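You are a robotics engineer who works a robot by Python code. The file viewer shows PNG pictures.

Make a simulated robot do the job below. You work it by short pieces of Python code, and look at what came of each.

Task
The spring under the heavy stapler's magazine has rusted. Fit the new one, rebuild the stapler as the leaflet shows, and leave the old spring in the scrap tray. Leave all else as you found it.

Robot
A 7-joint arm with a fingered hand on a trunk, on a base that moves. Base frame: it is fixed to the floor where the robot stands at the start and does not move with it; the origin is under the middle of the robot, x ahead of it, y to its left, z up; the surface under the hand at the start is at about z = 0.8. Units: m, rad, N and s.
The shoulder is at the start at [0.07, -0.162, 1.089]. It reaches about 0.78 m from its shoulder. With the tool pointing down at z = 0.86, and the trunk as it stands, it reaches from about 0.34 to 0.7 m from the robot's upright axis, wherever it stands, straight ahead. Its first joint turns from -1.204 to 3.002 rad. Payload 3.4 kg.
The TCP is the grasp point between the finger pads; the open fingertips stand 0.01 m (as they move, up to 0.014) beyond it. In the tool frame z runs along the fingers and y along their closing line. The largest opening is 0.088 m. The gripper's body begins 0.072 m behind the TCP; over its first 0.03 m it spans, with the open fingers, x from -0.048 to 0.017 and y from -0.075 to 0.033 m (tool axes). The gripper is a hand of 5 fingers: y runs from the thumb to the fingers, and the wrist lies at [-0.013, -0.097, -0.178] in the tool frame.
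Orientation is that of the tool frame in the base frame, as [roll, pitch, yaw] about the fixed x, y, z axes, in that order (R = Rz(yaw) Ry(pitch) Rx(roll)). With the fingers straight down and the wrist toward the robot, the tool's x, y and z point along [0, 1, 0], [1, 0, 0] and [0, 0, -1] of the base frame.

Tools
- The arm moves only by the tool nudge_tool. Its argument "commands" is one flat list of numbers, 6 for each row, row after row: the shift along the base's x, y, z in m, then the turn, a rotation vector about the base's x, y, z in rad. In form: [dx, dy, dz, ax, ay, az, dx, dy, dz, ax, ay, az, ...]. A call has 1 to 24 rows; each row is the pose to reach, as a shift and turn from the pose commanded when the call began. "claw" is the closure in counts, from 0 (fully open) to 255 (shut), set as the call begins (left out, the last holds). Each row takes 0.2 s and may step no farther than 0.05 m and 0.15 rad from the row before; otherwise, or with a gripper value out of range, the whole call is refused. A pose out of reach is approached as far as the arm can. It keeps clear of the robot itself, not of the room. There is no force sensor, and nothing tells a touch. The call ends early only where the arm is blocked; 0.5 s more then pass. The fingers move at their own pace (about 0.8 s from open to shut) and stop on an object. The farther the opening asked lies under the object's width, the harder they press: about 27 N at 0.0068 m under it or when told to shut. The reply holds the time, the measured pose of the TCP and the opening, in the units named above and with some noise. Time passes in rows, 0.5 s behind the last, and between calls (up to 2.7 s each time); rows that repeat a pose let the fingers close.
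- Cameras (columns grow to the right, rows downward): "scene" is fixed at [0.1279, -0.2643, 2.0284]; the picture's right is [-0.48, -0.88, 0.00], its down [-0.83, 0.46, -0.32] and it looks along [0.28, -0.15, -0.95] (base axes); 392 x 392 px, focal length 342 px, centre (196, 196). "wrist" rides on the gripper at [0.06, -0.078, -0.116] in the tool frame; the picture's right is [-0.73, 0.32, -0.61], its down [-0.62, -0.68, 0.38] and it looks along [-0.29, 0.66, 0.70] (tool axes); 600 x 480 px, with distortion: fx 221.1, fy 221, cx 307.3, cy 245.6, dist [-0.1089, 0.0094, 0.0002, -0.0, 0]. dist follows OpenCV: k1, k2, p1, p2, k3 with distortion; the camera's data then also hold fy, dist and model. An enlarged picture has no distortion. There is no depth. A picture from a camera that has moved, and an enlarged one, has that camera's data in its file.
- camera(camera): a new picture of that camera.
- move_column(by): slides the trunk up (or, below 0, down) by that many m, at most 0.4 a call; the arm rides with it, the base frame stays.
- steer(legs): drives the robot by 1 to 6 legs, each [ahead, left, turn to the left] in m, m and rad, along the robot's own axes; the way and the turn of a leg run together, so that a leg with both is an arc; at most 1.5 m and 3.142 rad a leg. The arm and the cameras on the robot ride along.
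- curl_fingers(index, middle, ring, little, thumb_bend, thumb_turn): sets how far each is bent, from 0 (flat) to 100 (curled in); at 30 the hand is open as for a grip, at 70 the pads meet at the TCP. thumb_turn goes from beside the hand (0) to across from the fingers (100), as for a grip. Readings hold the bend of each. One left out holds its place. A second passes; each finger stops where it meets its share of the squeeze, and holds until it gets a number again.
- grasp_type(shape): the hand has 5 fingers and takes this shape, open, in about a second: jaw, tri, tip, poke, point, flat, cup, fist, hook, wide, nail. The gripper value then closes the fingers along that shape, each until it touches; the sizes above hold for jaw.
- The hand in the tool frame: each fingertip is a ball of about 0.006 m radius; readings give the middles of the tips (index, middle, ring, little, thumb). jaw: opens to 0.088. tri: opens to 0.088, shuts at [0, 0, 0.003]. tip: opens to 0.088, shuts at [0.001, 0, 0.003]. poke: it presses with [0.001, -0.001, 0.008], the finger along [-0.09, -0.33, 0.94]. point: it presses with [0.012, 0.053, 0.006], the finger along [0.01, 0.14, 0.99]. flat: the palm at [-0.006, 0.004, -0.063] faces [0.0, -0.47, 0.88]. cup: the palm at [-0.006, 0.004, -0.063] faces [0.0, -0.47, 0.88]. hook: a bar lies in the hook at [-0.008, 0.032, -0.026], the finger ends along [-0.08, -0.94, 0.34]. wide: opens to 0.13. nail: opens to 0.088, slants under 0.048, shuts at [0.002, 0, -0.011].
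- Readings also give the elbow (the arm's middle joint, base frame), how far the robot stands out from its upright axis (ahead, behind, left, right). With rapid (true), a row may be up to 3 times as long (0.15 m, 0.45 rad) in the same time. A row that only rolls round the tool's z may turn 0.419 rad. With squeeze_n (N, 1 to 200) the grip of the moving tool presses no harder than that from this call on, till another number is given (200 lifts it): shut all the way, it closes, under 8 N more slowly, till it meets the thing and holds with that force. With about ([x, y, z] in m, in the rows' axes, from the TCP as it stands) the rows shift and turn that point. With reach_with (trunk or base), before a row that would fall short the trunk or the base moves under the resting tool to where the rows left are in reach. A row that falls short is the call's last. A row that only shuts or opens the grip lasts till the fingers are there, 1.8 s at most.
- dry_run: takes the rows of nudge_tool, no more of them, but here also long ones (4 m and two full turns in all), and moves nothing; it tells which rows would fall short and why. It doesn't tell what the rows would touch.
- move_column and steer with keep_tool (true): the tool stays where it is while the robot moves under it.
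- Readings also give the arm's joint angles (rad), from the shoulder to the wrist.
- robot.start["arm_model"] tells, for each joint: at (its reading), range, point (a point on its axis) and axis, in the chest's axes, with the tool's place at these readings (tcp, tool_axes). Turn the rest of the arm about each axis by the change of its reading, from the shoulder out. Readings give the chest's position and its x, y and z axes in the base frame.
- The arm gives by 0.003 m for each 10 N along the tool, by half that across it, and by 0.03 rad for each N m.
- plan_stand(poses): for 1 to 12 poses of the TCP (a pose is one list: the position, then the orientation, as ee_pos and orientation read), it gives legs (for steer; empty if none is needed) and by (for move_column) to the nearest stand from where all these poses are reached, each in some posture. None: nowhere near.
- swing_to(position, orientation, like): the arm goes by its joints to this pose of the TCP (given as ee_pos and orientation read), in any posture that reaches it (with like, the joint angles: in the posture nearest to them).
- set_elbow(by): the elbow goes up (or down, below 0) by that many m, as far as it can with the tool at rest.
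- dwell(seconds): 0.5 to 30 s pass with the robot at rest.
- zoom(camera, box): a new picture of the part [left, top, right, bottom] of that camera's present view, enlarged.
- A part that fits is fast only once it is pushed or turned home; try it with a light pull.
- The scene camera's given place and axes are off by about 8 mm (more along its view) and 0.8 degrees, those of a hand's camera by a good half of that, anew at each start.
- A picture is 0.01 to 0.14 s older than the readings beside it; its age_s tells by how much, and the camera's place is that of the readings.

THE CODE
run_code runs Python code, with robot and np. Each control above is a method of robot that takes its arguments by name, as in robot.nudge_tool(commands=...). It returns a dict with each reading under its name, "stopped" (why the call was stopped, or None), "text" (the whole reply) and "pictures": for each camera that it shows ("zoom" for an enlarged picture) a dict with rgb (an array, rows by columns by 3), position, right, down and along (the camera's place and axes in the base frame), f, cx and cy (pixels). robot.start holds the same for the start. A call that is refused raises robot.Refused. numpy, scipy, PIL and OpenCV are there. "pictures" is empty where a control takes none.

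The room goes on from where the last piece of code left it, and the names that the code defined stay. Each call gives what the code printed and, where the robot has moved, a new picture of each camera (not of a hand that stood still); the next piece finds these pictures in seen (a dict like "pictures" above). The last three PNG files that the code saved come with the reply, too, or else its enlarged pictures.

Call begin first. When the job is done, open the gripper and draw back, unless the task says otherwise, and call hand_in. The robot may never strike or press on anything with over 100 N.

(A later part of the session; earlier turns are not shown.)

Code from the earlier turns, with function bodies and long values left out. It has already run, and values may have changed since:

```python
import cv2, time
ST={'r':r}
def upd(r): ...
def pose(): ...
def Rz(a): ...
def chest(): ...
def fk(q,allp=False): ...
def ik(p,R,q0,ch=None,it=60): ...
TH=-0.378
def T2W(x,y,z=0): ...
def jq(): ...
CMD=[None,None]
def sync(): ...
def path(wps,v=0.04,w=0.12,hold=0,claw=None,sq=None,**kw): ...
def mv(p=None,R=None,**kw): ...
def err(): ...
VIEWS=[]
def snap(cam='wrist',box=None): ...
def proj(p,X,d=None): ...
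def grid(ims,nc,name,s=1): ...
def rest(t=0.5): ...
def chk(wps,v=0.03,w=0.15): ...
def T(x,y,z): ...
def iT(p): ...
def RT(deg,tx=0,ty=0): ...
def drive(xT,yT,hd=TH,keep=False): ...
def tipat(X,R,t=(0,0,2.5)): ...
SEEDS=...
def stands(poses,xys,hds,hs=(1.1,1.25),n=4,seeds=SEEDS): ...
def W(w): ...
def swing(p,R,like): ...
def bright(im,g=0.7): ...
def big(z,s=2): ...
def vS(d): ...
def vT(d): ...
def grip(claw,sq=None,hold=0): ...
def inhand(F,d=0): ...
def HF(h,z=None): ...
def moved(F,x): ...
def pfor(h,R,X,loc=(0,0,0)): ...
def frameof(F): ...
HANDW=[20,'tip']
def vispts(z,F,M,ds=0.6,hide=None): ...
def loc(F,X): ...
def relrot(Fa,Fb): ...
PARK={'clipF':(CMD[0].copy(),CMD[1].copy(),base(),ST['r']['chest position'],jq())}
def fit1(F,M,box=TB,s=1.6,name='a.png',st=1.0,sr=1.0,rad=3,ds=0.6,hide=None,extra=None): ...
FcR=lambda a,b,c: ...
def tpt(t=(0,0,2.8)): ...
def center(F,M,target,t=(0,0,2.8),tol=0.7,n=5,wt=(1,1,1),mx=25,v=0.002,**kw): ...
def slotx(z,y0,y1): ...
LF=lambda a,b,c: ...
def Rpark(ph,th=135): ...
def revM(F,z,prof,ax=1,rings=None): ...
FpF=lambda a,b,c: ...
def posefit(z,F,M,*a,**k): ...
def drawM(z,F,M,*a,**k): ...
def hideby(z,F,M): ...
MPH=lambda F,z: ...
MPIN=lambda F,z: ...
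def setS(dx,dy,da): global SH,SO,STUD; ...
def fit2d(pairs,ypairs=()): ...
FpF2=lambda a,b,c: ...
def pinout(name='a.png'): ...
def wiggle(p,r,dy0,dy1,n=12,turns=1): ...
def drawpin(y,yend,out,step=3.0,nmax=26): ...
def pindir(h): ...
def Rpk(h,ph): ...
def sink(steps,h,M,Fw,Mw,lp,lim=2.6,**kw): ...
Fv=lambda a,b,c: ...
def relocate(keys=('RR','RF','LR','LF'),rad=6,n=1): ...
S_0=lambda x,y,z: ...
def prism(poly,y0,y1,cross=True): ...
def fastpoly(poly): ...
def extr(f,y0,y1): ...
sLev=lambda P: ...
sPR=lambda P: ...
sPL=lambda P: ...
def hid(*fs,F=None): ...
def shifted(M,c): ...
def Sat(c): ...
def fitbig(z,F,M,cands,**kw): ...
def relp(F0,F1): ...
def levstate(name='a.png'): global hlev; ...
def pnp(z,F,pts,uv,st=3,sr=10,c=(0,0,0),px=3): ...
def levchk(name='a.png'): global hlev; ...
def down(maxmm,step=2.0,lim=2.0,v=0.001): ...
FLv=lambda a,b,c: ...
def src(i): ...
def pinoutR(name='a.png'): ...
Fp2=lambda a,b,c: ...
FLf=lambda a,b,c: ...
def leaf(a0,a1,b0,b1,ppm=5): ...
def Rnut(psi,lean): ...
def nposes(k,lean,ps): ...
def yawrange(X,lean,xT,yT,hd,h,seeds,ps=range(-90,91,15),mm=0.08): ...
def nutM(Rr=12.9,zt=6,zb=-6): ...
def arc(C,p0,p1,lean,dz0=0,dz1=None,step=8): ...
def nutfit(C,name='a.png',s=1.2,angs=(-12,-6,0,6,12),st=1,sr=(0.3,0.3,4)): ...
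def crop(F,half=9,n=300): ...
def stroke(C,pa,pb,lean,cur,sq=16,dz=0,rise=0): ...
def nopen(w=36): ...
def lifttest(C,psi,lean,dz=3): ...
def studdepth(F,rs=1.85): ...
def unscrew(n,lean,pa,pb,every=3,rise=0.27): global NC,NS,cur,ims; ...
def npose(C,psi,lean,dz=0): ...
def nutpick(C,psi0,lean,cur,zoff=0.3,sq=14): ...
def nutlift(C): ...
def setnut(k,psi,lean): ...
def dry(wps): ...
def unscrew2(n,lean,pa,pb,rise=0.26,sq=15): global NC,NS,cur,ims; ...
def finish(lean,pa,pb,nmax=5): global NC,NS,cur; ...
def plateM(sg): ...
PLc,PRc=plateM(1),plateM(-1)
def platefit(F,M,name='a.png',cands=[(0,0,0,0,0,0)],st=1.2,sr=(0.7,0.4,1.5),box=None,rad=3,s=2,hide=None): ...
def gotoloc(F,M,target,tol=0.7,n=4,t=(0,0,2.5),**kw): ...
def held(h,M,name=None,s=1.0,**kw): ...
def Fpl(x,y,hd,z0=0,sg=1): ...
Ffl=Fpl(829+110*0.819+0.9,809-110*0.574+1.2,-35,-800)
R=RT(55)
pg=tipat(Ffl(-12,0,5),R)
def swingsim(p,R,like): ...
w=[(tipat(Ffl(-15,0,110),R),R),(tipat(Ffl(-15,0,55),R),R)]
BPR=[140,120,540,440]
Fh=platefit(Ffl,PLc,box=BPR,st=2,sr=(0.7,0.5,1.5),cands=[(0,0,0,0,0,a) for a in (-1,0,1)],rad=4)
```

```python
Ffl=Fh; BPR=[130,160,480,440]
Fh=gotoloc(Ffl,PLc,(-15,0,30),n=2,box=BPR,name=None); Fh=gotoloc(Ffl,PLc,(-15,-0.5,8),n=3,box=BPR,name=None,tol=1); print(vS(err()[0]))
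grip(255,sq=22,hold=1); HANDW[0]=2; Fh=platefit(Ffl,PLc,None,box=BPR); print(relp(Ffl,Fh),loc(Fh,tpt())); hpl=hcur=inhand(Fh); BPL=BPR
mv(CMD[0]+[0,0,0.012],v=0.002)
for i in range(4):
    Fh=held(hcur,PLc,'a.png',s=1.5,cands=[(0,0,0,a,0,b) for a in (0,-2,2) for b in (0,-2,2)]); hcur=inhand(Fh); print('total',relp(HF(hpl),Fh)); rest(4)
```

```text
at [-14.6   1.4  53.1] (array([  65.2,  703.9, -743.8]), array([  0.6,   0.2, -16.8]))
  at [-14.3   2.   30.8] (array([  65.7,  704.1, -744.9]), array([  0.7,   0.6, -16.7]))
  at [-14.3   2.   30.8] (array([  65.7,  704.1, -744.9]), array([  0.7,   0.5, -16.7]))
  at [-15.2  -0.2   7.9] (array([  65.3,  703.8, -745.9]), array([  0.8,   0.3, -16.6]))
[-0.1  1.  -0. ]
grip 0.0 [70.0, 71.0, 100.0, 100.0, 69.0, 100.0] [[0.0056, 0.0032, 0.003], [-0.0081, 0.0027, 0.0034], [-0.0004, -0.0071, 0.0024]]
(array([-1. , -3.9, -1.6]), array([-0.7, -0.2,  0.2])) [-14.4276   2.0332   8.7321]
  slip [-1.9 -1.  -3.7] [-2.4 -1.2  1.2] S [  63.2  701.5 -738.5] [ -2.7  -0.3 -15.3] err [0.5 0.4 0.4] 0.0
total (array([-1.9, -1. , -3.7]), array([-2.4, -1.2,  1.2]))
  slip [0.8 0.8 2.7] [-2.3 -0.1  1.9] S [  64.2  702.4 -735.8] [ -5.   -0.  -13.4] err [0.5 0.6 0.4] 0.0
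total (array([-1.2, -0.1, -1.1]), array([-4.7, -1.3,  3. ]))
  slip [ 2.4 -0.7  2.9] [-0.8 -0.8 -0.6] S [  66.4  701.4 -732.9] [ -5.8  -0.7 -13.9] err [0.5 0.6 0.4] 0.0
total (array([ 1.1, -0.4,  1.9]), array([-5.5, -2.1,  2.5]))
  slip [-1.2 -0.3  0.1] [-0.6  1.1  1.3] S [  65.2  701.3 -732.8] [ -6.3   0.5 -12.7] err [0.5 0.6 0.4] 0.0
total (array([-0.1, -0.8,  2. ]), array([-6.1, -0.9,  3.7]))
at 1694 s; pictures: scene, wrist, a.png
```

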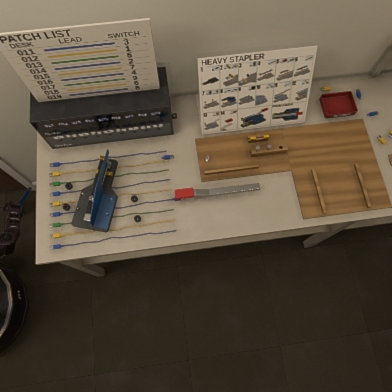

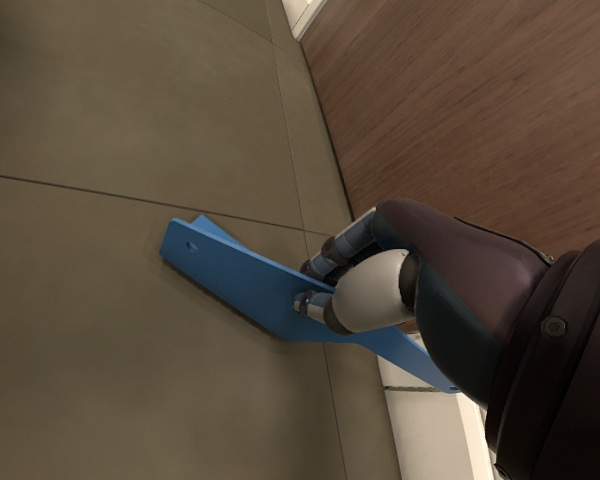

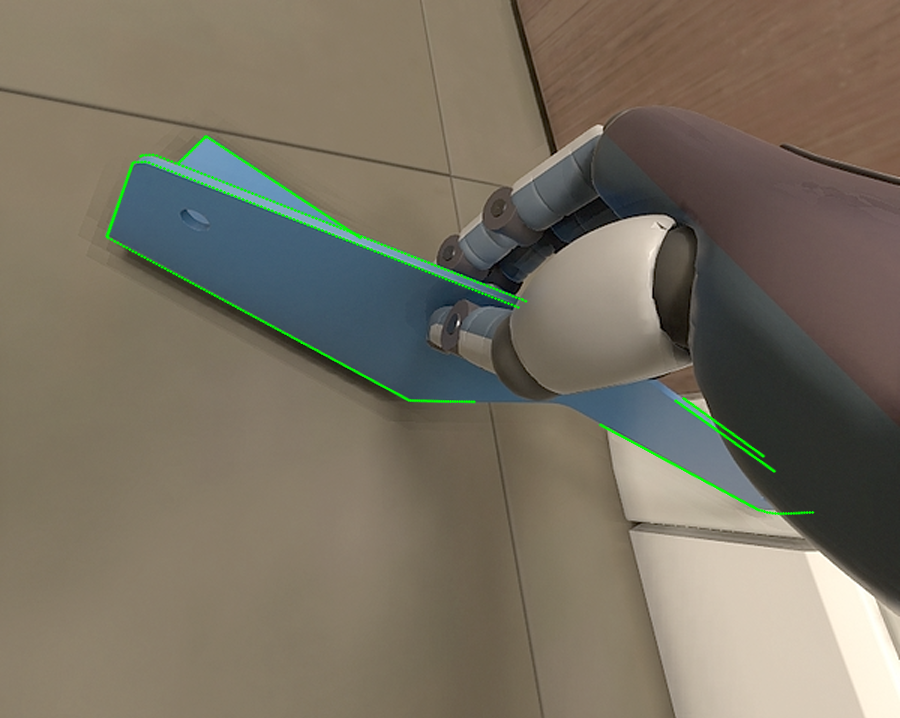

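```python
V=[v for v in VIEWS[-12:] if v['box'] is not None and list(v['box'])==list(BPL)]; V.append(snap('wrist',BPL)); print(len(V))
g=lambda v:bright(v['rgb'])[...,2]
a=np.dstack([g(V[-5]),g(V[-1]),g(V[-1])]); b=np.dstack([g(V[-3]),g(V[-1]),g(V[-1])]); grid([a,b],2,'a.png',1.5); print(ST['r']['fingertips'],ST['r']['bend'])
```

```text
9
[[0.0063, 0.003, 0.0026], [-0.0074, 0.0031, 0.002], [-0.0211, -0.0039, -0.0548], [-0.0307, -0.0048, -0.0587], [-0.0002, -0.007, 0.0017]] [70.0, 71.0, 100.0, 100.0, 69.0, 100.0]
at 1694 s; pictures: a.png
```

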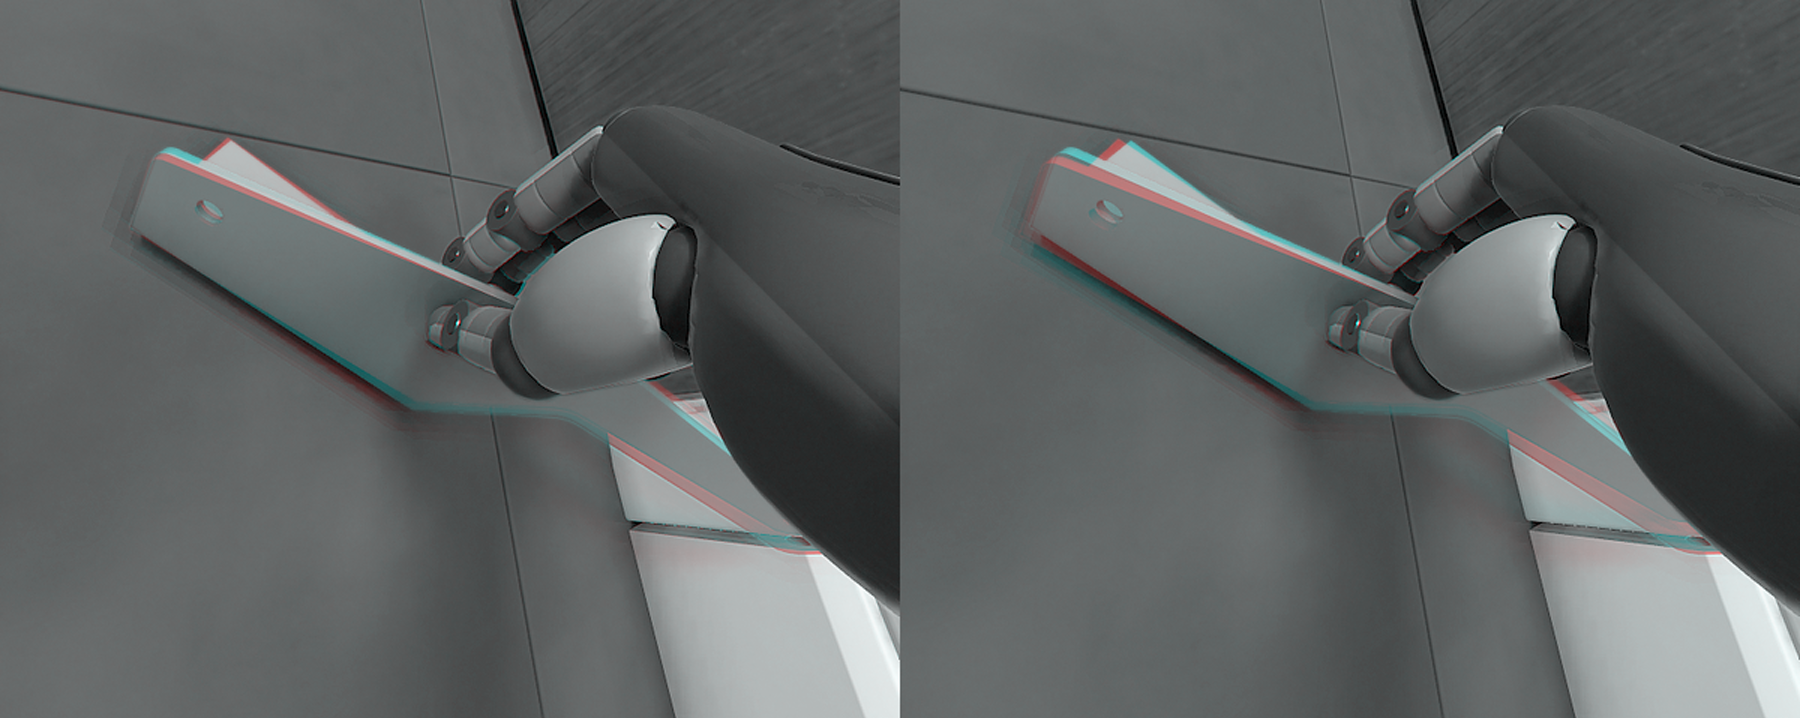

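```python
def fitheld(h,M,box=None,n=3,st=1.5,sr=3):
    z=snap('wrist',box or BPL); ST['z']=z; F0=HF(h,z)
    Fh=fitbig(z,F0,M,[(0,0,0,0,0,0),(0,0,0,2,0,0),(0,0,0,-2,0,0),(0,0,0,0,0,2),(0,0,0,0,0,-2)],ds=2,st=st,sr=sr,rad=2)
    for i in range(n): Fh,_=posefit(z,Fh,M,st,sr,rad=1,ds=1.5,coarse=False)
    return Fh
ims=[]
for i in range(8):
    Fh=fitheld(hcur,PLc); hcur=inhand(Fh); print(ST['r']['time'] if 'time' in ST['r'] else '',relp(HF(hpl),Fh),ST['r']['bend']); ims.append(bright(ST['z']['rgb'])[60:300,60:360]); rest(0.5)
grid(ims,4,'a.png',1.5)
```

```text
(array([ 3. , -3.2,  6.4]), array([-7. ,  0.9,  2. ])) [70.0, 71.0, 100.0, 100.0, 69.0, 100.0]
 (array([ 1.2, -1.8,  1.9]), array([-6.6, -2.3, -0.9])) [70.0, 71.0, 100.0, 100.0, 69.0, 100.0]
 (array([ 1.1, -1.8,  1.9]), array([-6.5, -2.5, -1. ])) [70.0, 71.0, 100.0, 100.0, 69.0, 100.0]
 (array([ 1.1, -1.8,  1.9]), array([-6.5, -2.5, -1. ])) [70.0, 71.0, 100.0, 100.0, 69.0, 100.0]
 (array([ 1.1, -1.8,  1.9]), array([-6.5, -2.5, -1. ])) [70.0, 71.0, 100.0, 100.0, 69.0, 100.0]
 (array([ 0.2, -2.2, -3.5]), array([-8.1, -3. , -3.8])) [71.0, 71.0, 100.0, 100.0, 69.0, 100.0]
 (array([-0.8,  2.9, -7.1]), array([-8.5, -3.8, -3.9])) [69.0, 71.0, 100.0, 100.0, 69.0, 100.0]
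 (array([ -5.4,   1.3, -10.6]), array([-9. , -5.1, -2.9])) [70.0, 71.0, 100.0, 100.0, 69.0, 100.0]
at 1698 s; pictures: scene, wrist, a.png
```

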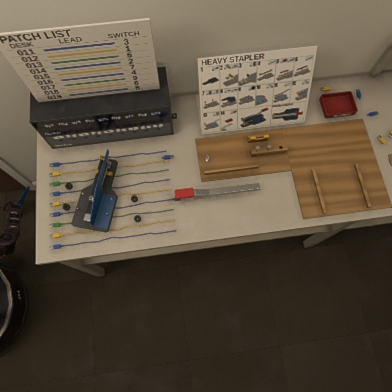

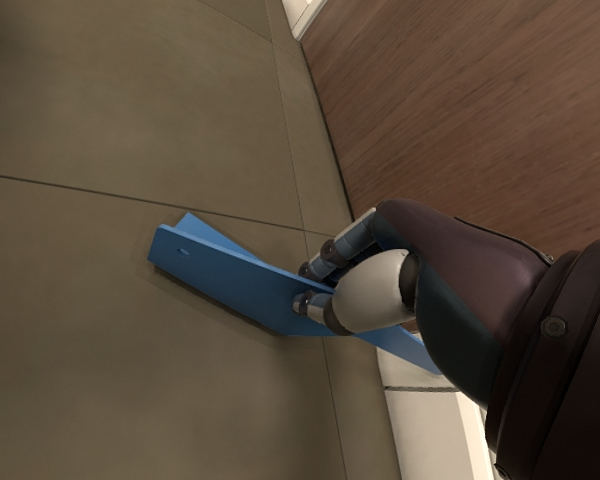

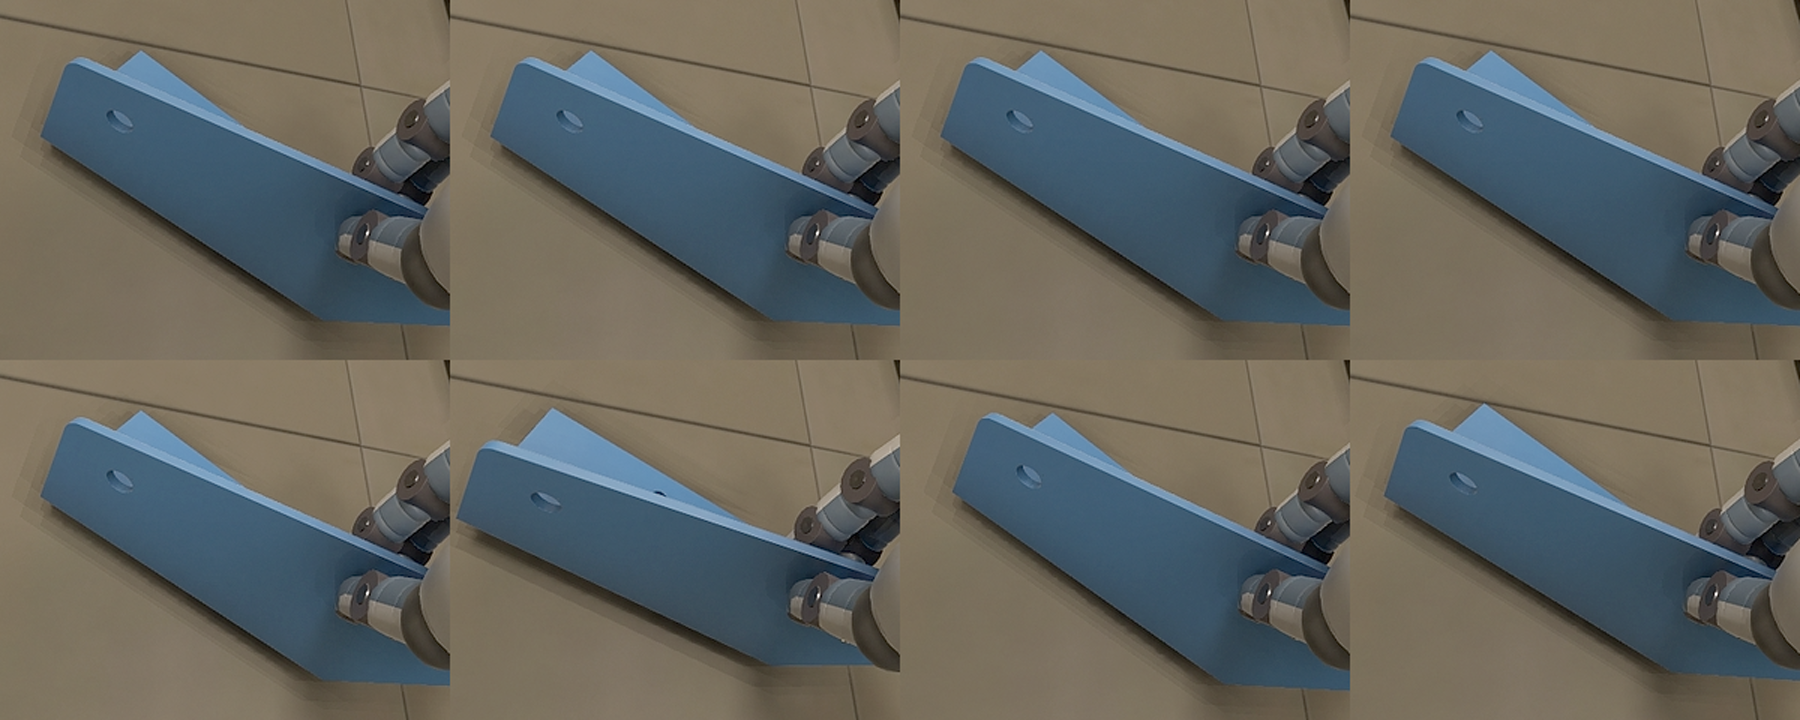

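```python
def series(n,dt=0.7,name='a.png',crop_=(60,300,60,360)):
    ims=[];prev=None
    for i in range(n):
        z=snap('wrist',BPL); g=cv2.GaussianBlur(z['rgb'][...,2].astype(np.float32),(0,0),1.5); g/=g.mean()
        d=0 if prev is None else int((np.abs(g-prev)>0.15).sum()); prev=g; t=ST['r']['fingertips']; print(d,end=' '); ims.append(bright(z['rgb'])[crop_[0]:crop_[1],crop_[2]:crop_[3]]); rest(dt)
    print(np.round(np.array(t)[[0,1,4]]*1000,1).tolist()); grid(ims[::max(1,n//8)][:8],4,name,1.2)
grip(255,sq=9,hold=3); series(16)
```

```text
grip 0.0 [71.0, 71.0, 100.0, 100.0, 69.0, 100.0] [[0.0083, 0.0022, 0.0035], [-0.0059, 0.0028, 0.0031], [-0.0017, -0.0081, 0.0031]]
0 12225 0 9960 0 0 2265 0 1786 0 0 0 0 0 7072 0 [[7.0, 3.0, 3.4], [-7.9, 3.2, 3.4], [-0.2, -8.9, 3.2]]
at 1710 s; pictures: scene, wrist, a.png
```

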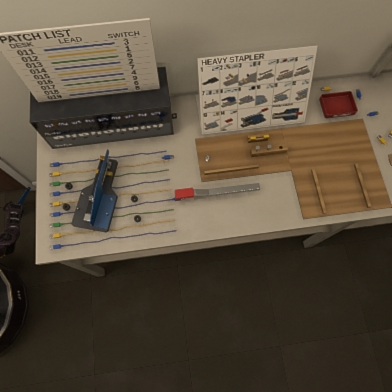

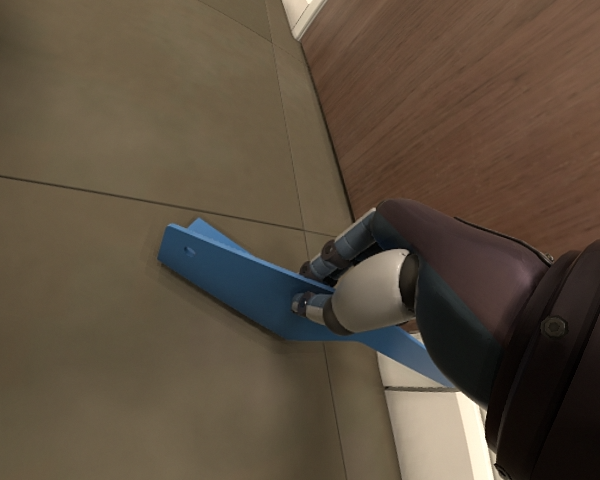

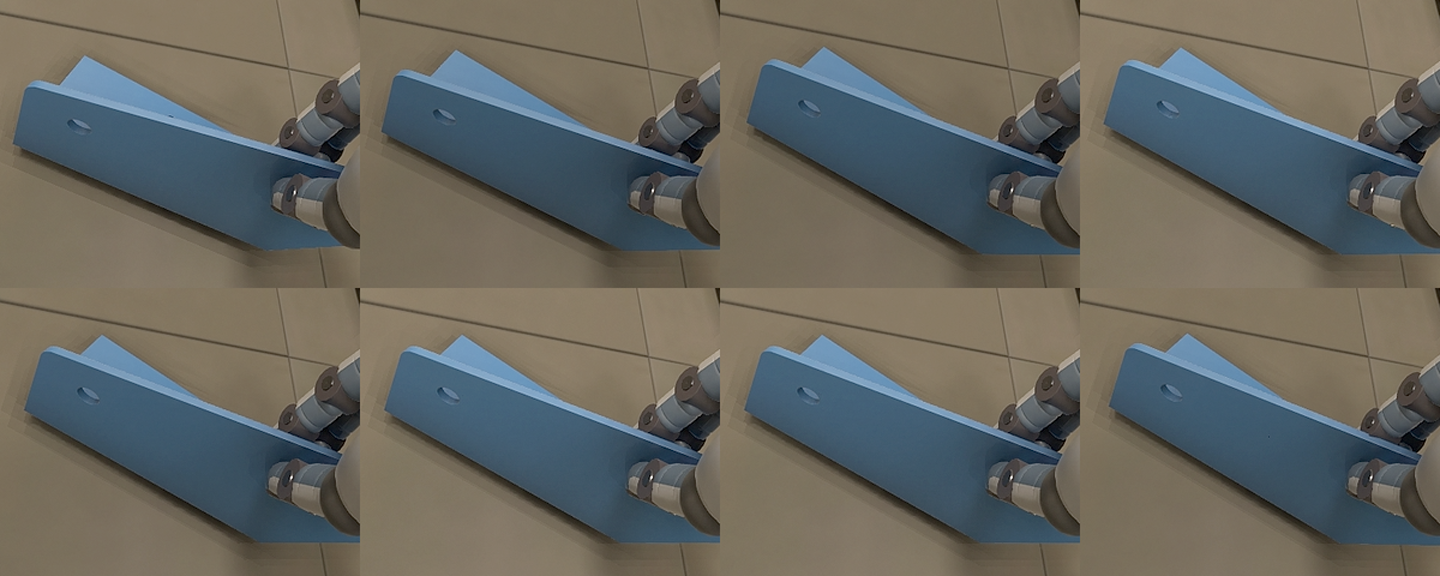

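```python
mv(CMD[0]-[0,0,0.0115],v=0.002); mv(claw=W(16),hold=2); HANDW[0]=16
mv(CMD[0]+[0,0,0.045],v=0.005); upd(robot.grasp_type(shape='tip')); mv(claw=W(20),hold=2); HANDW[:]=[20,'tip']
Fh=platefit(Ffl,PLc,'b.png',box=BPR,st=2,sr=(0.7,0.5,2),cands=[(0,0,0,0,0,a) for a in (-6,-4,-2,0,2,4,6)],rad=4,s=1.3); print(relp(Ffl,Fh),loc(Fh,tpt())); Ffl=Fh
```

```text
(array([ 2. , -1.7,  2.3]), array([-0.2, -0.1,  3.5])) [-15.8936   2.8394  51.2638]
at 1718 s; pictures: scene, wrist, b.png
```

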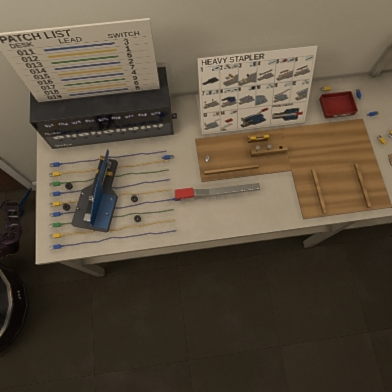

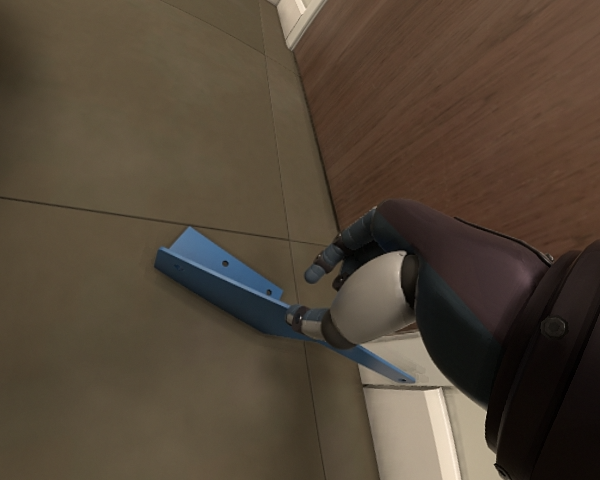

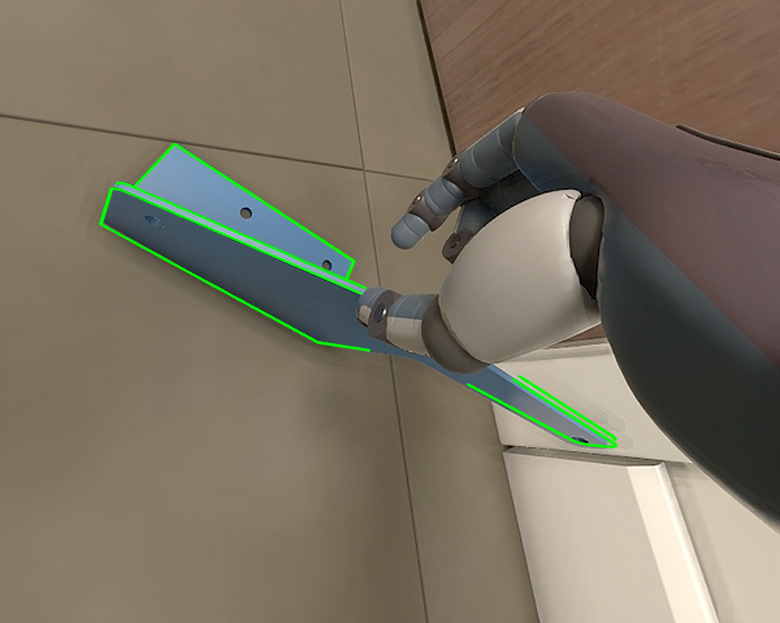

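```python
R=Rz(np.radians(3.7))@RT(55); mv(CMD[0],R)
Fh=gotoloc(Ffl,PLc,(-20,0,32),n=2,box=BPR,name=None); Fh=gotoloc(Ffl,PLc,(-20,0,9.5),n=3,box=BPR,name=None,tol=1); print(vS(err()[0]))
grip(255,sq=16,hold=1); HANDW[0]=2; Fh=platefit(Ffl,PLc,None,box=BPR); print(relp(Ffl,Fh),loc(Fh,tpt())); hpl=hcur=inhand(Fh)
mv(CMD[0]+[0,0,0.012],v=0.002); series(16); Fh=fitheld(hpl,PLc,n=6); print(relp(HF(hpl),Fh)); zb=big(ST['z'],1.3); drawM(zb,Fh,PLc); grid([zb['rgb']],1,'b.png')
```

```text
at [-16.1   3.7  51.8] (array([  66.3,  701.5, -742. ]), array([  0.4,   0.4, -13.4]))
  at [-20.4  -0.   31.1] (array([  65.1,  700.5, -743.4]), array([  0.5,   0.2, -13.4]))
  at [-20.4  -0.   31.1] (array([  65.1,  700.5, -743.4]), array([  0.5,   0.2, -13.4]))
  at [-20.3   1.2  10.2] (array([  66.2,  701.4, -743. ]), array([  0.6,   0.2, -13.5]))
  at [-19.2  -0.1  11. ] (array([  66. ,  701. , -743.5]), array([  0.7,  -0. , -13.6]))
[-0.   1.5  1.6]
grip 0.0 [69.0, 98.0, 99.0, 100.0, 71.0, 100.0] [[0.001, 0.0041, 0.0043], [-0.0073, -0.0036, -0.0455], [0.0004, -0.0045, 0.0022]]
(array([-1.3, -2.6, -2. ]), array([0.1, 0.4, 0.6])) [-18.7577   1.4112  10.5227]
0 295 0 35 70 0 0 0 0 0 0 0 0 0 0 0 [[1.0, 4.1, 4.3], [-7.4, -1.9, -50.6], [0.1, -5.1, 1.9]]
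(array([ 2.7, -0.4,  0.5]), array([-1.1,  0.6,  0. ]))
at 1738 s; pictures: scene, wrist, a.png, b.png
```

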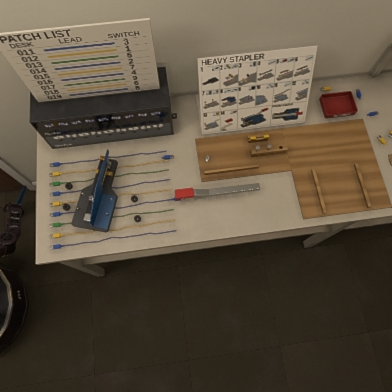

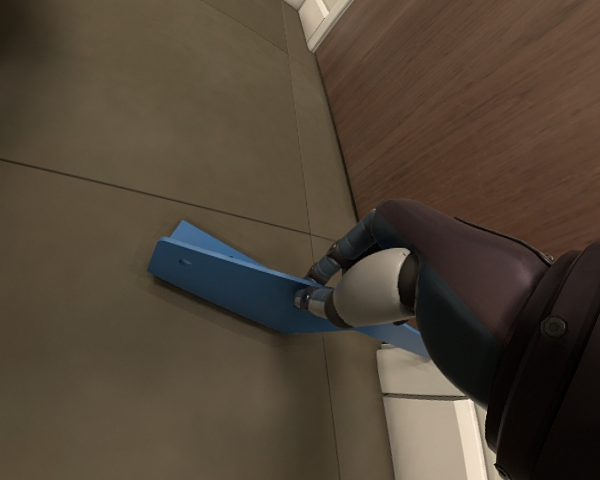

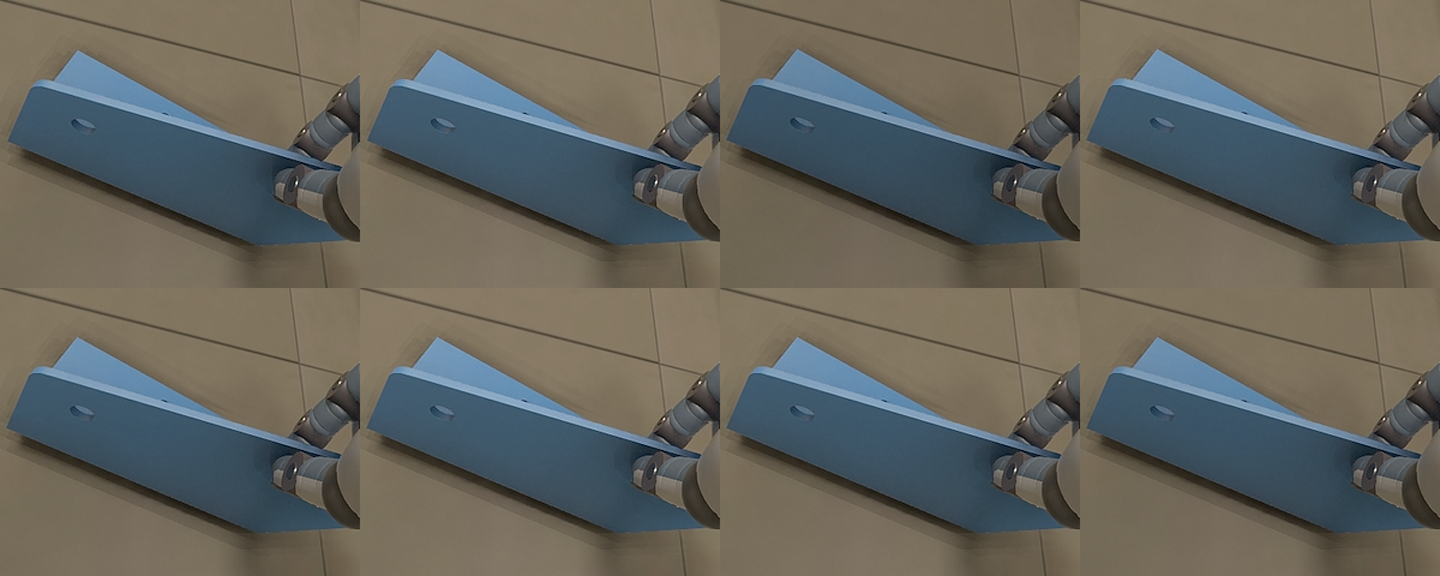

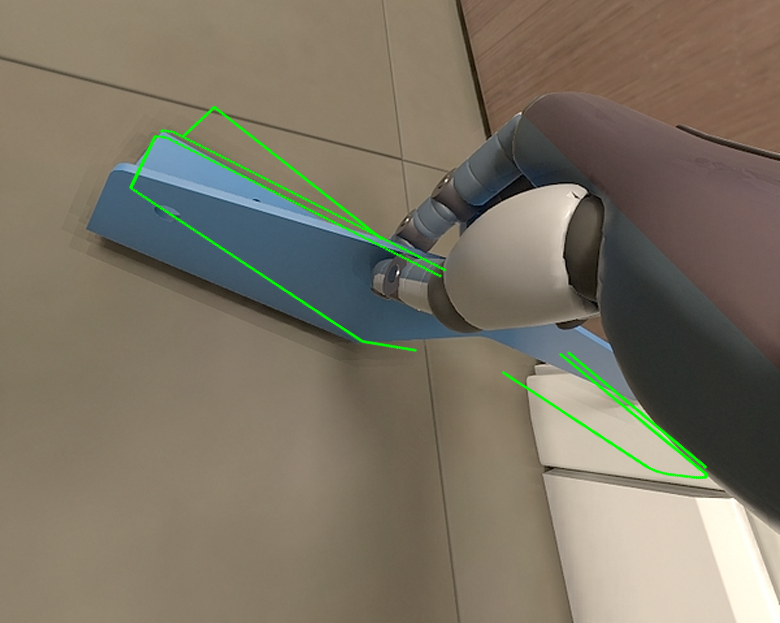

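```python
def fitwide(h,M,c,rs=((-12,-8,-4,0,4),(-4,0,4),(0,5,10,15,20)),box=None,z=None):
    "search turns about the pinch point c (local), then refine"
    z=z or snap('wrist',box or BPL); ST['z']=z; F0=HF(h,z); c=np.array(c,float); Mc=shifted(M,c); Fc=lambda a,b,d:F0(a+c[0],b+c[1],d+c[2])
    g=cv2.GaussianBlur(np.sqrt(z['rgb'].astype(np.float32)),(0,0),3.0); G=np.sqrt((cv2.Sobel(g,cv2.CV_32F,1,0)**2+cv2.Sobel(g,cv2.CV_32F,0,1)**2).sum(2))**0.5
    P,Tn=vispts(z,Fc,Mc,2.0,None); sc=[]
    for a in np.arange(min(rs[0]),max(rs[0])+.1,1.5):
        for b in np.arange(min(rs[1]),max(rs[1])+.1,1.5):
            for d in np.arange(min(rs[2]),max(rs[2])+.1,1.5):
                o,E=frameof(moved(Fc,(0,0,0,a,b,d))); q=proj(z,o+P@E).astype(np.float32); sc.append((cv2.remap(G,q[:,:1],q[:,1:],1).mean(),a,b,d))
    sc.sort(reverse=True); Fh=fitbig(z,Fc,Mc,[(0,0,0)+s[1:] for s in sc[:8]],ds=2,st=1,sr=2,rad=1.5)
    for i in range(2): Fh,_=posefit(z,Fh,Mc,0.7,2,rad=1,ds=1.5,coarse=False)
    print('  about pinch',relp(Fc,Fh)); return lambda a,b,d:Fh(a-c[0],b-c[1],d-c[2])
Fh=fitwide(hpl,PLc,(-19,0,10),((-14,6),(-8,6),(0,20))); hcur=inhand(Fh); zb=big(ST['z'],1.5); drawM(zb,Fh,PLc); grid([zb['rgb']],1,'a.png'); print(relp(Ffl,Fh),[iT(Fh(*p)).round(1) for p in [(-110,52,-54),(14,52,-54),(-110,-1,-54),(14,-1,-54),(160,0,25)]])
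```

```text
about pinch (array([-0.8,  0.6, -1.6]), array([-7.9, -0.4,  9.2]))
(array([-2.5, -1.5,  9. ]), array([-7.8, -0.1, 10. ])) [array([ 828.7,  824.8, -791.1]), array([ 944.2,  779.9, -793.4]), array([ 809.8,  775.7, -784.3]), array([ 925.3,  730.9, -786.7]), array([1066.8,  687.8, -711.2])]
at 1738 s; pictures: a.png
```

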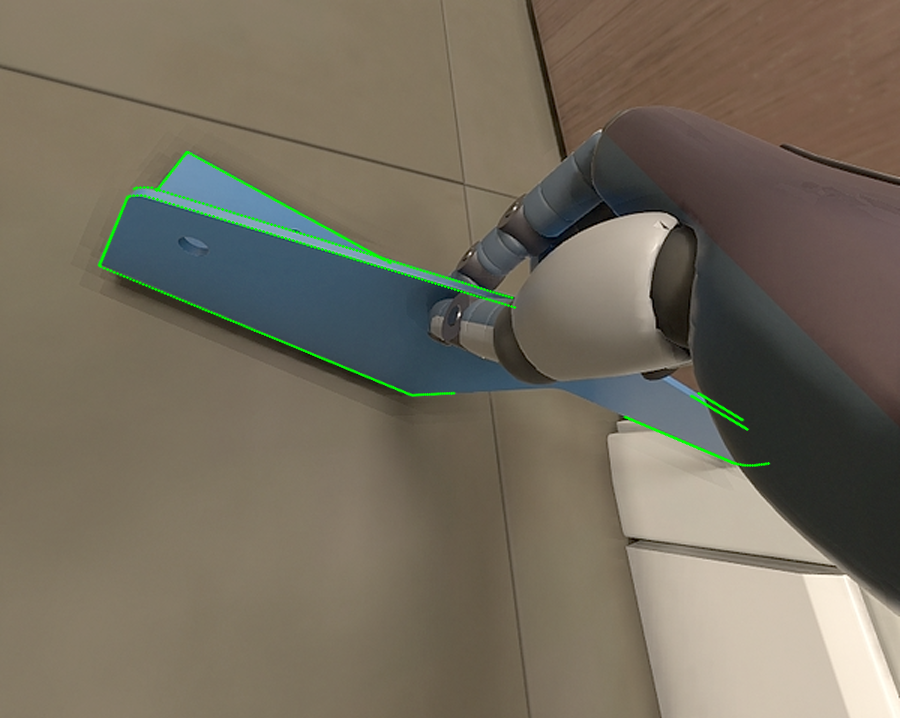

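```python
hpl=hcur; PC=(-19,0,10)
path([(CMD[0]+T2W(-0.05,0.0,0.005),None)],v=0.004); series(4); Fh=fitwide(hcur,PLc,PC,((-4,4),(-3,3),(-6,8))); hcur=inhand(Fh)
w=[(T(840,760,-560),None)]; print(chk(w)); path(w,v=0.008); series(4); Fh=fitwide(hcur,PLc,PC,((-4,4),(-3,3),(-6,8))); hcur=inhand(Fh); print('total',relp(HF(hpl),Fh),loc(Fh,tpt()))
zb=big(ST['z'],1.3); drawM(zb,Fh,PLc); grid([zb['rgb']],1,'a.png'); print(jq())
R=RT(80); stands([(tipat(T(570,-595,62),R),R),(tipat(T(570,-595,230),R),R)],[(x,y) for x in (0.1,0.16) for y in (-0.75,-0.6,-0.45,-0.3)],[0,20],hs=(1.3,),n=6)
```

```text
0 632 0 0 [[1.0, 4.1, 4.3], [-7.4, -1.9, -50.6], [-0.7, -4.3, 3.0]]
  about pinch (array([ 0.4,  0.2, -0.1]), array([ 0.2, -0.1, -2.4]))
(0.679, 0.246, array([ 0.41,  1.17, -0.83,  1.83,  1.37, -0.71, -0.44]))
0 0 0 0 [[1.0, 4.1, 4.3], [-7.4, -1.9, -50.6], [-0.7, -4.3, 3.0]]
  about pinch (array([-0. ,  0.1, -0.2]), array([-0. ,  0.1, -0.2]))
total (array([ 0.4, -0.5, -0.3]), array([ 0.1, -0. , -2.7])) [-18.2486   0.0092  12.5783]
[ 0.442  1.178 -0.873  1.836  1.37  -0.7   -0.429]
    (0.59, 0.1, -0.45, 20, 1.3, [0.79, 1.24, -1.51, 1.56, -1.02, 0.5, 1.84])
    (0.56, 0.16, -0.3, 20, 1.3, [0.64, 1.49, -1.62, 1.44, -0.33, 0.64, 1.02])
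    (0.55, 0.1, -0.75, 20, 1.3, [1.03, 0.53, -1.65, 1.43, 1.17, -0.53, -0.06])
    (0.51, 0.16, -0.45, 0, 1.3, [0.9, 0.93, -1.55, 1.64, -1.44, 0.62, 2.16])
    (0.51, 0.1, -0.6, 20, 1.3, [0.91, 0.94, -1.56, 1.64, 1.42, -0.48, -0.47])
    (0.49, 0.16, -0.6, 0, 1.3, [0.97, 0.59, -1.64, 1.66, 1.23, -0.61, -0.35])
at 1752 s; pictures: scene, wrist, a.png
```

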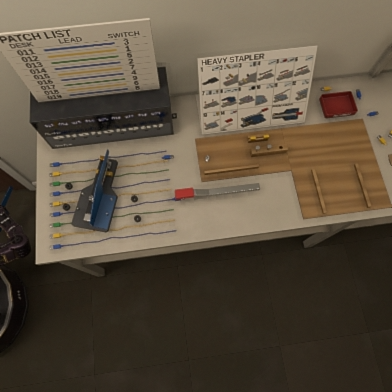

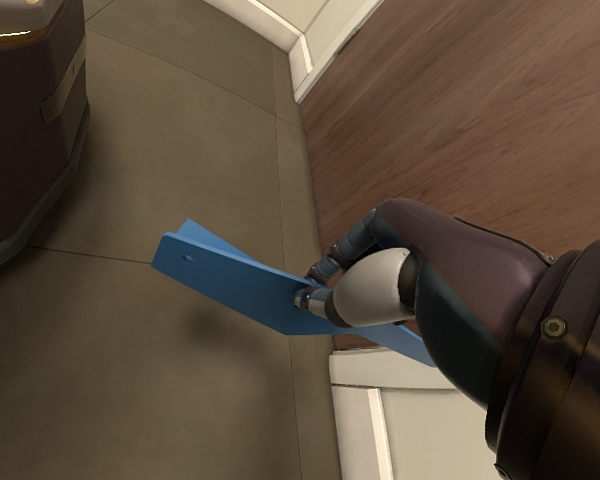

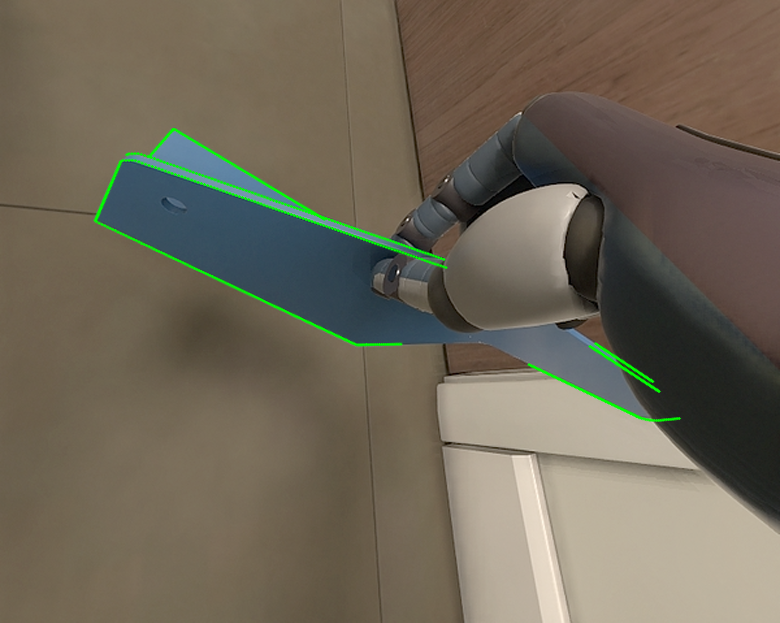

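```python
def pchk(name='a.png',rs=((-4,4),(-3,3),(-6,8))):
    global hcur
    Fh=fitwide(hcur,PM,PC,rs); hcur=inhand(Fh); print('  total',relp(HF(hpl),Fh),'tip at',loc(Fh,tpt()).round(1)); zb=big(ST['z'],1.3); drawM(zb,Fh,PM); ST['zb']=zb
    if name: grid([zb['rgb']],1,name)
    return Fh
PM=PLc
drive(0.16,0.90,TH+np.radians(10)); pchk(None)
for by in (0.34,0.34):
    upd(robot.move_column(by=by)); sync(); pchk(); print(iT(pose()[0]),iT(ST['r']['elbow']))
```

```text
base [ 0.4794  0.7757 -0.209 ] T [0.1593 0.8979]
  about pinch (array([-0.1,  0. ,  0. ]), array([ 0. , -0.7, -0.1]))
  total (array([ 0.4, -0.5, -0.1]), array([ 0.2, -0.7, -2.8])) tip at [-18.1   0.   12.5]
  about pinch (array([ 0.2,  0.1, -0.1]), array([ 0.2,  0.5, -0.1]))
  total (array([ 0.5, -0.5, -0.3]), array([ 0.4, -0.2, -2.9])) tip at [-18.3  -0.1  12.6]
[ 616.8497  728.0532 -220.6   ] [376.8271 494.158   35.4   ]
  about pinch (array([ 0. ,  0.1, -0.1]), array([-0.2,  0.9, -0.1]))
  total (array([ 0.4, -0.5, -0.7]), array([ 0.2,  0.6, -3. ])) tip at [-18.4  -0.1  12.8]
[616.3125 728.5931 118.5   ] [376.6932 492.5985 377.2   ]
at 1763 s; pictures: scene, wrist, a.png
```

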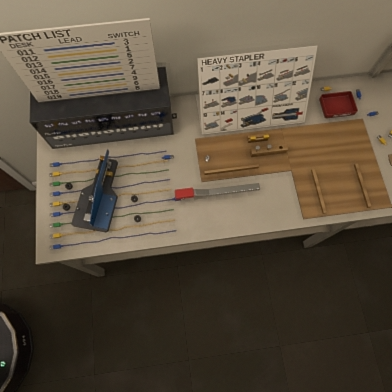

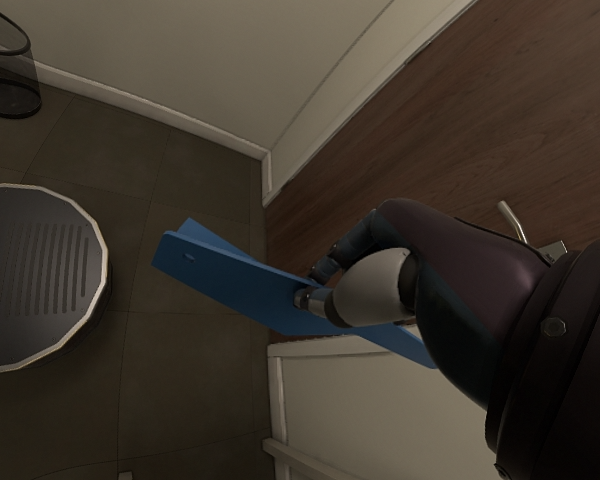

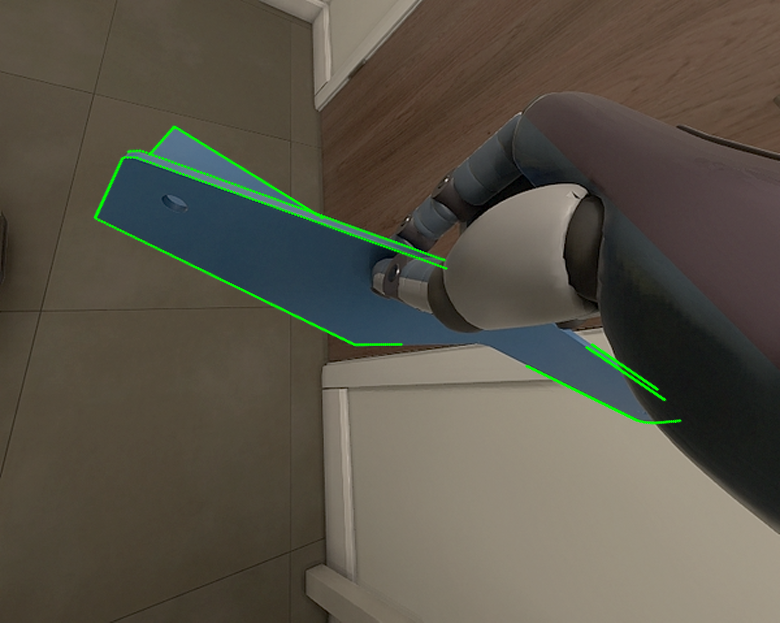

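```python
w=[(CMD[0]+[0,0,0.115],None)]; print(chk(w)); path(w,v=0.01); pchk(None)
drive(0.15,0.2,TH+np.radians(12)); pchk(None); print(iT(pose()[0]))
drive(0.11,-0.5,TH+np.radians(20)); Fh=pchk(); print(iT(pose()[0]),jq(),relp(T,Fh))
```

```text
(0.483, 1.081, array([ 0.63,  1.33, -0.8 ,  2.03,  1.5 , -0.9 , -0.3 ]))
  about pinch (array([-0.2, -0.2,  0.3]), array([ 0.1, -0.4, -0.3]))
  total (array([ 0.3, -0.8, -0.3]), array([ 0.3,  0.3, -3.3])) tip at [-18.2   0.1  12.5]
base [ 0.2148  0.1506 -0.175 ] T [0.1441 0.2192]
  about pinch (array([ 0.6, -0.7,  1. ]), array([-0.6,  0.5,  1.7]))
  total (array([ 0.8, -1.1,  0.5]), array([-0.3,  0.7, -1.6])) tip at [-18.8   0.8  11.5]
[607.3456  62.6728 235.6   ]
base [-0.0878 -0.5101 -0.037 ] T [ 0.1067 -0.5065]
  about pinch (array([-0.8,  0.9, -1.5]), array([-0.1, -0.8, -1. ]))
  total (array([ 0.1, -0.5, -0.7]), array([-0.4, -0.1, -2.6])) tip at [-17.9  -0.1  12.9]
[ 584.1899 -596.5082  234.7   ] [ 0.604  1.312 -0.754  2.035  1.492 -0.925 -0.284] (array([ 603.2, -604.3,  218.9]), array([ -7.7,   1.6, -14.1]))
at 1776 s; pictures: scene, wrist, a.png
```

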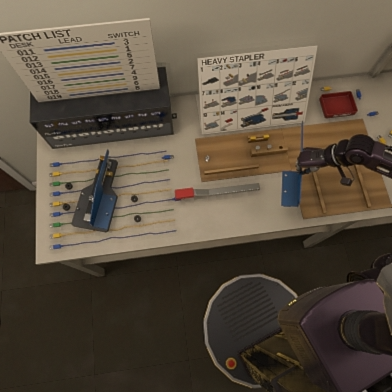

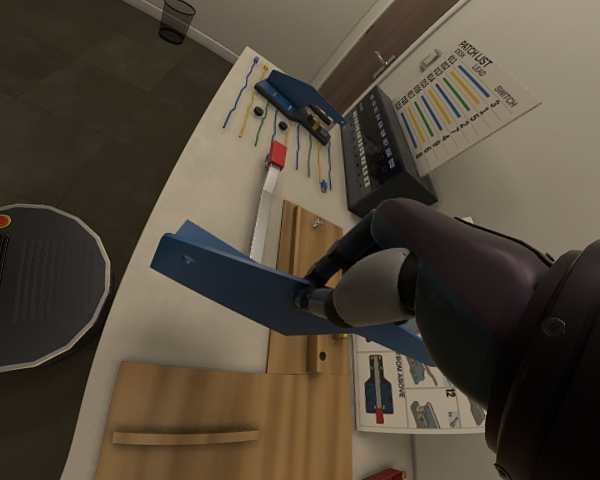

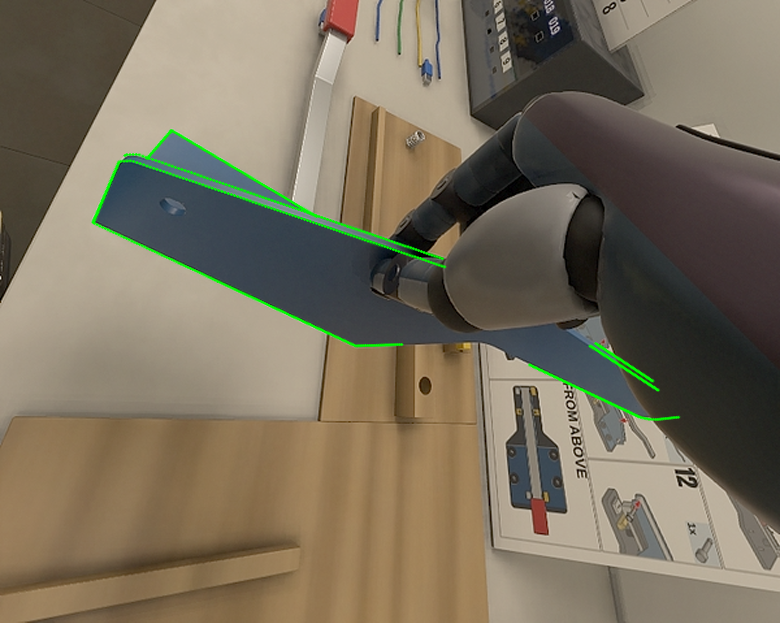

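```python
def platedown(X,hd,sg=1,z0=0):
    "stand the held plate with its origin at X (T), heading hd"
    Fh=HF(hcur,snap()); o,E=frameof(Fh); E=E*1000; a=np.degrees(np.arctan2(E[0,1],E[0,0])-TH); R=Rz(np.radians(hd-a))@CMD[1]
    En=E@Rz(np.radians(hd-a)).T; low=min((np.array(p)-PC)@En[:,2] for p in [(-110,52*sg,-54),(14,52*sg,-54),(-110,-1.5*sg,-54),(14,-1.5*sg,-54)])
    Fg=Fpl(X[0],X[1],hd,z0); G=Fg(*PC); ex=-low-(54+PC[2]); side=frameof(Fg)[1][1]*sg; print('extra',ex)
    p=pfor(hcur,R,G,PC); path([(p+[0,0,0.06]+side*ex,R)],v=0.01,w=0.04); path([(p+[0,0,(ex+4)/1000]+side*ex,R)],v=0.005); pchk(None); p=pfor(hcur,R,G,PC)
    path([(p+[0,0,ex/1000]+side*ex,R),(p+[0,0,0.001],R)],v=0.002); Fh=pchk(None,((-3,10) if sg>0 else (-10,3),(-3,3),(-6,6))); print(relp(Fg,Fh),vT(err()[0])); down(3,step=1.5,lim=1.2)
    mv(claw=W(18),hold=2); HANDW[0]=18; mv(CMD[0]+[0,0,0.04],v=0.004); rest()
    return Fg
Fg=platedown((592,-600),-10); Fh=platefit(Fg,PLc,box=BPR,st=2,sr=(0.7,0.5,2),cands=[(0,0,0,0,0,a) for a in (-6,-4,-2,0,2,4,6)],rad=4,s=1.5); print(relp(T,Fh)); PARK['plateL']=Fh
```

```text
extra 6.83162869676363
  about pinch (array([-0.2, -0. ,  0. ]), array([ 0. ,  0.3, -0.2]))
  total (array([-0.1, -0.6, -0.8]), array([-0.3,  0.2, -2.8])) tip at [-17.8  -0.   12.9]
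  about pinch (array([0.4, 0.3, 0.2]), array([ 7.1, -0.8, -0.7]))
  total (array([ 0.5,  0.7, -0.2]), array([ 6.8, -0.7, -3.4])) tip at [-18.2   0.   12.7]
(array([ 2. , -0.6,  2.7]), array([-0.4,  0.1, -0.7])) [1.1 1.6 0.3]
   down 1.5 lag 1.4 (start 0.9 ) z 70.6
   down 3.0 lag 2.8 (start 0.9 ) z 70.4
(array([ 594.3, -599.5,   55.2]), array([  0.7,   0.6, -11.4]))
at 1789 s; pictures: scene, wrist, a.png
```

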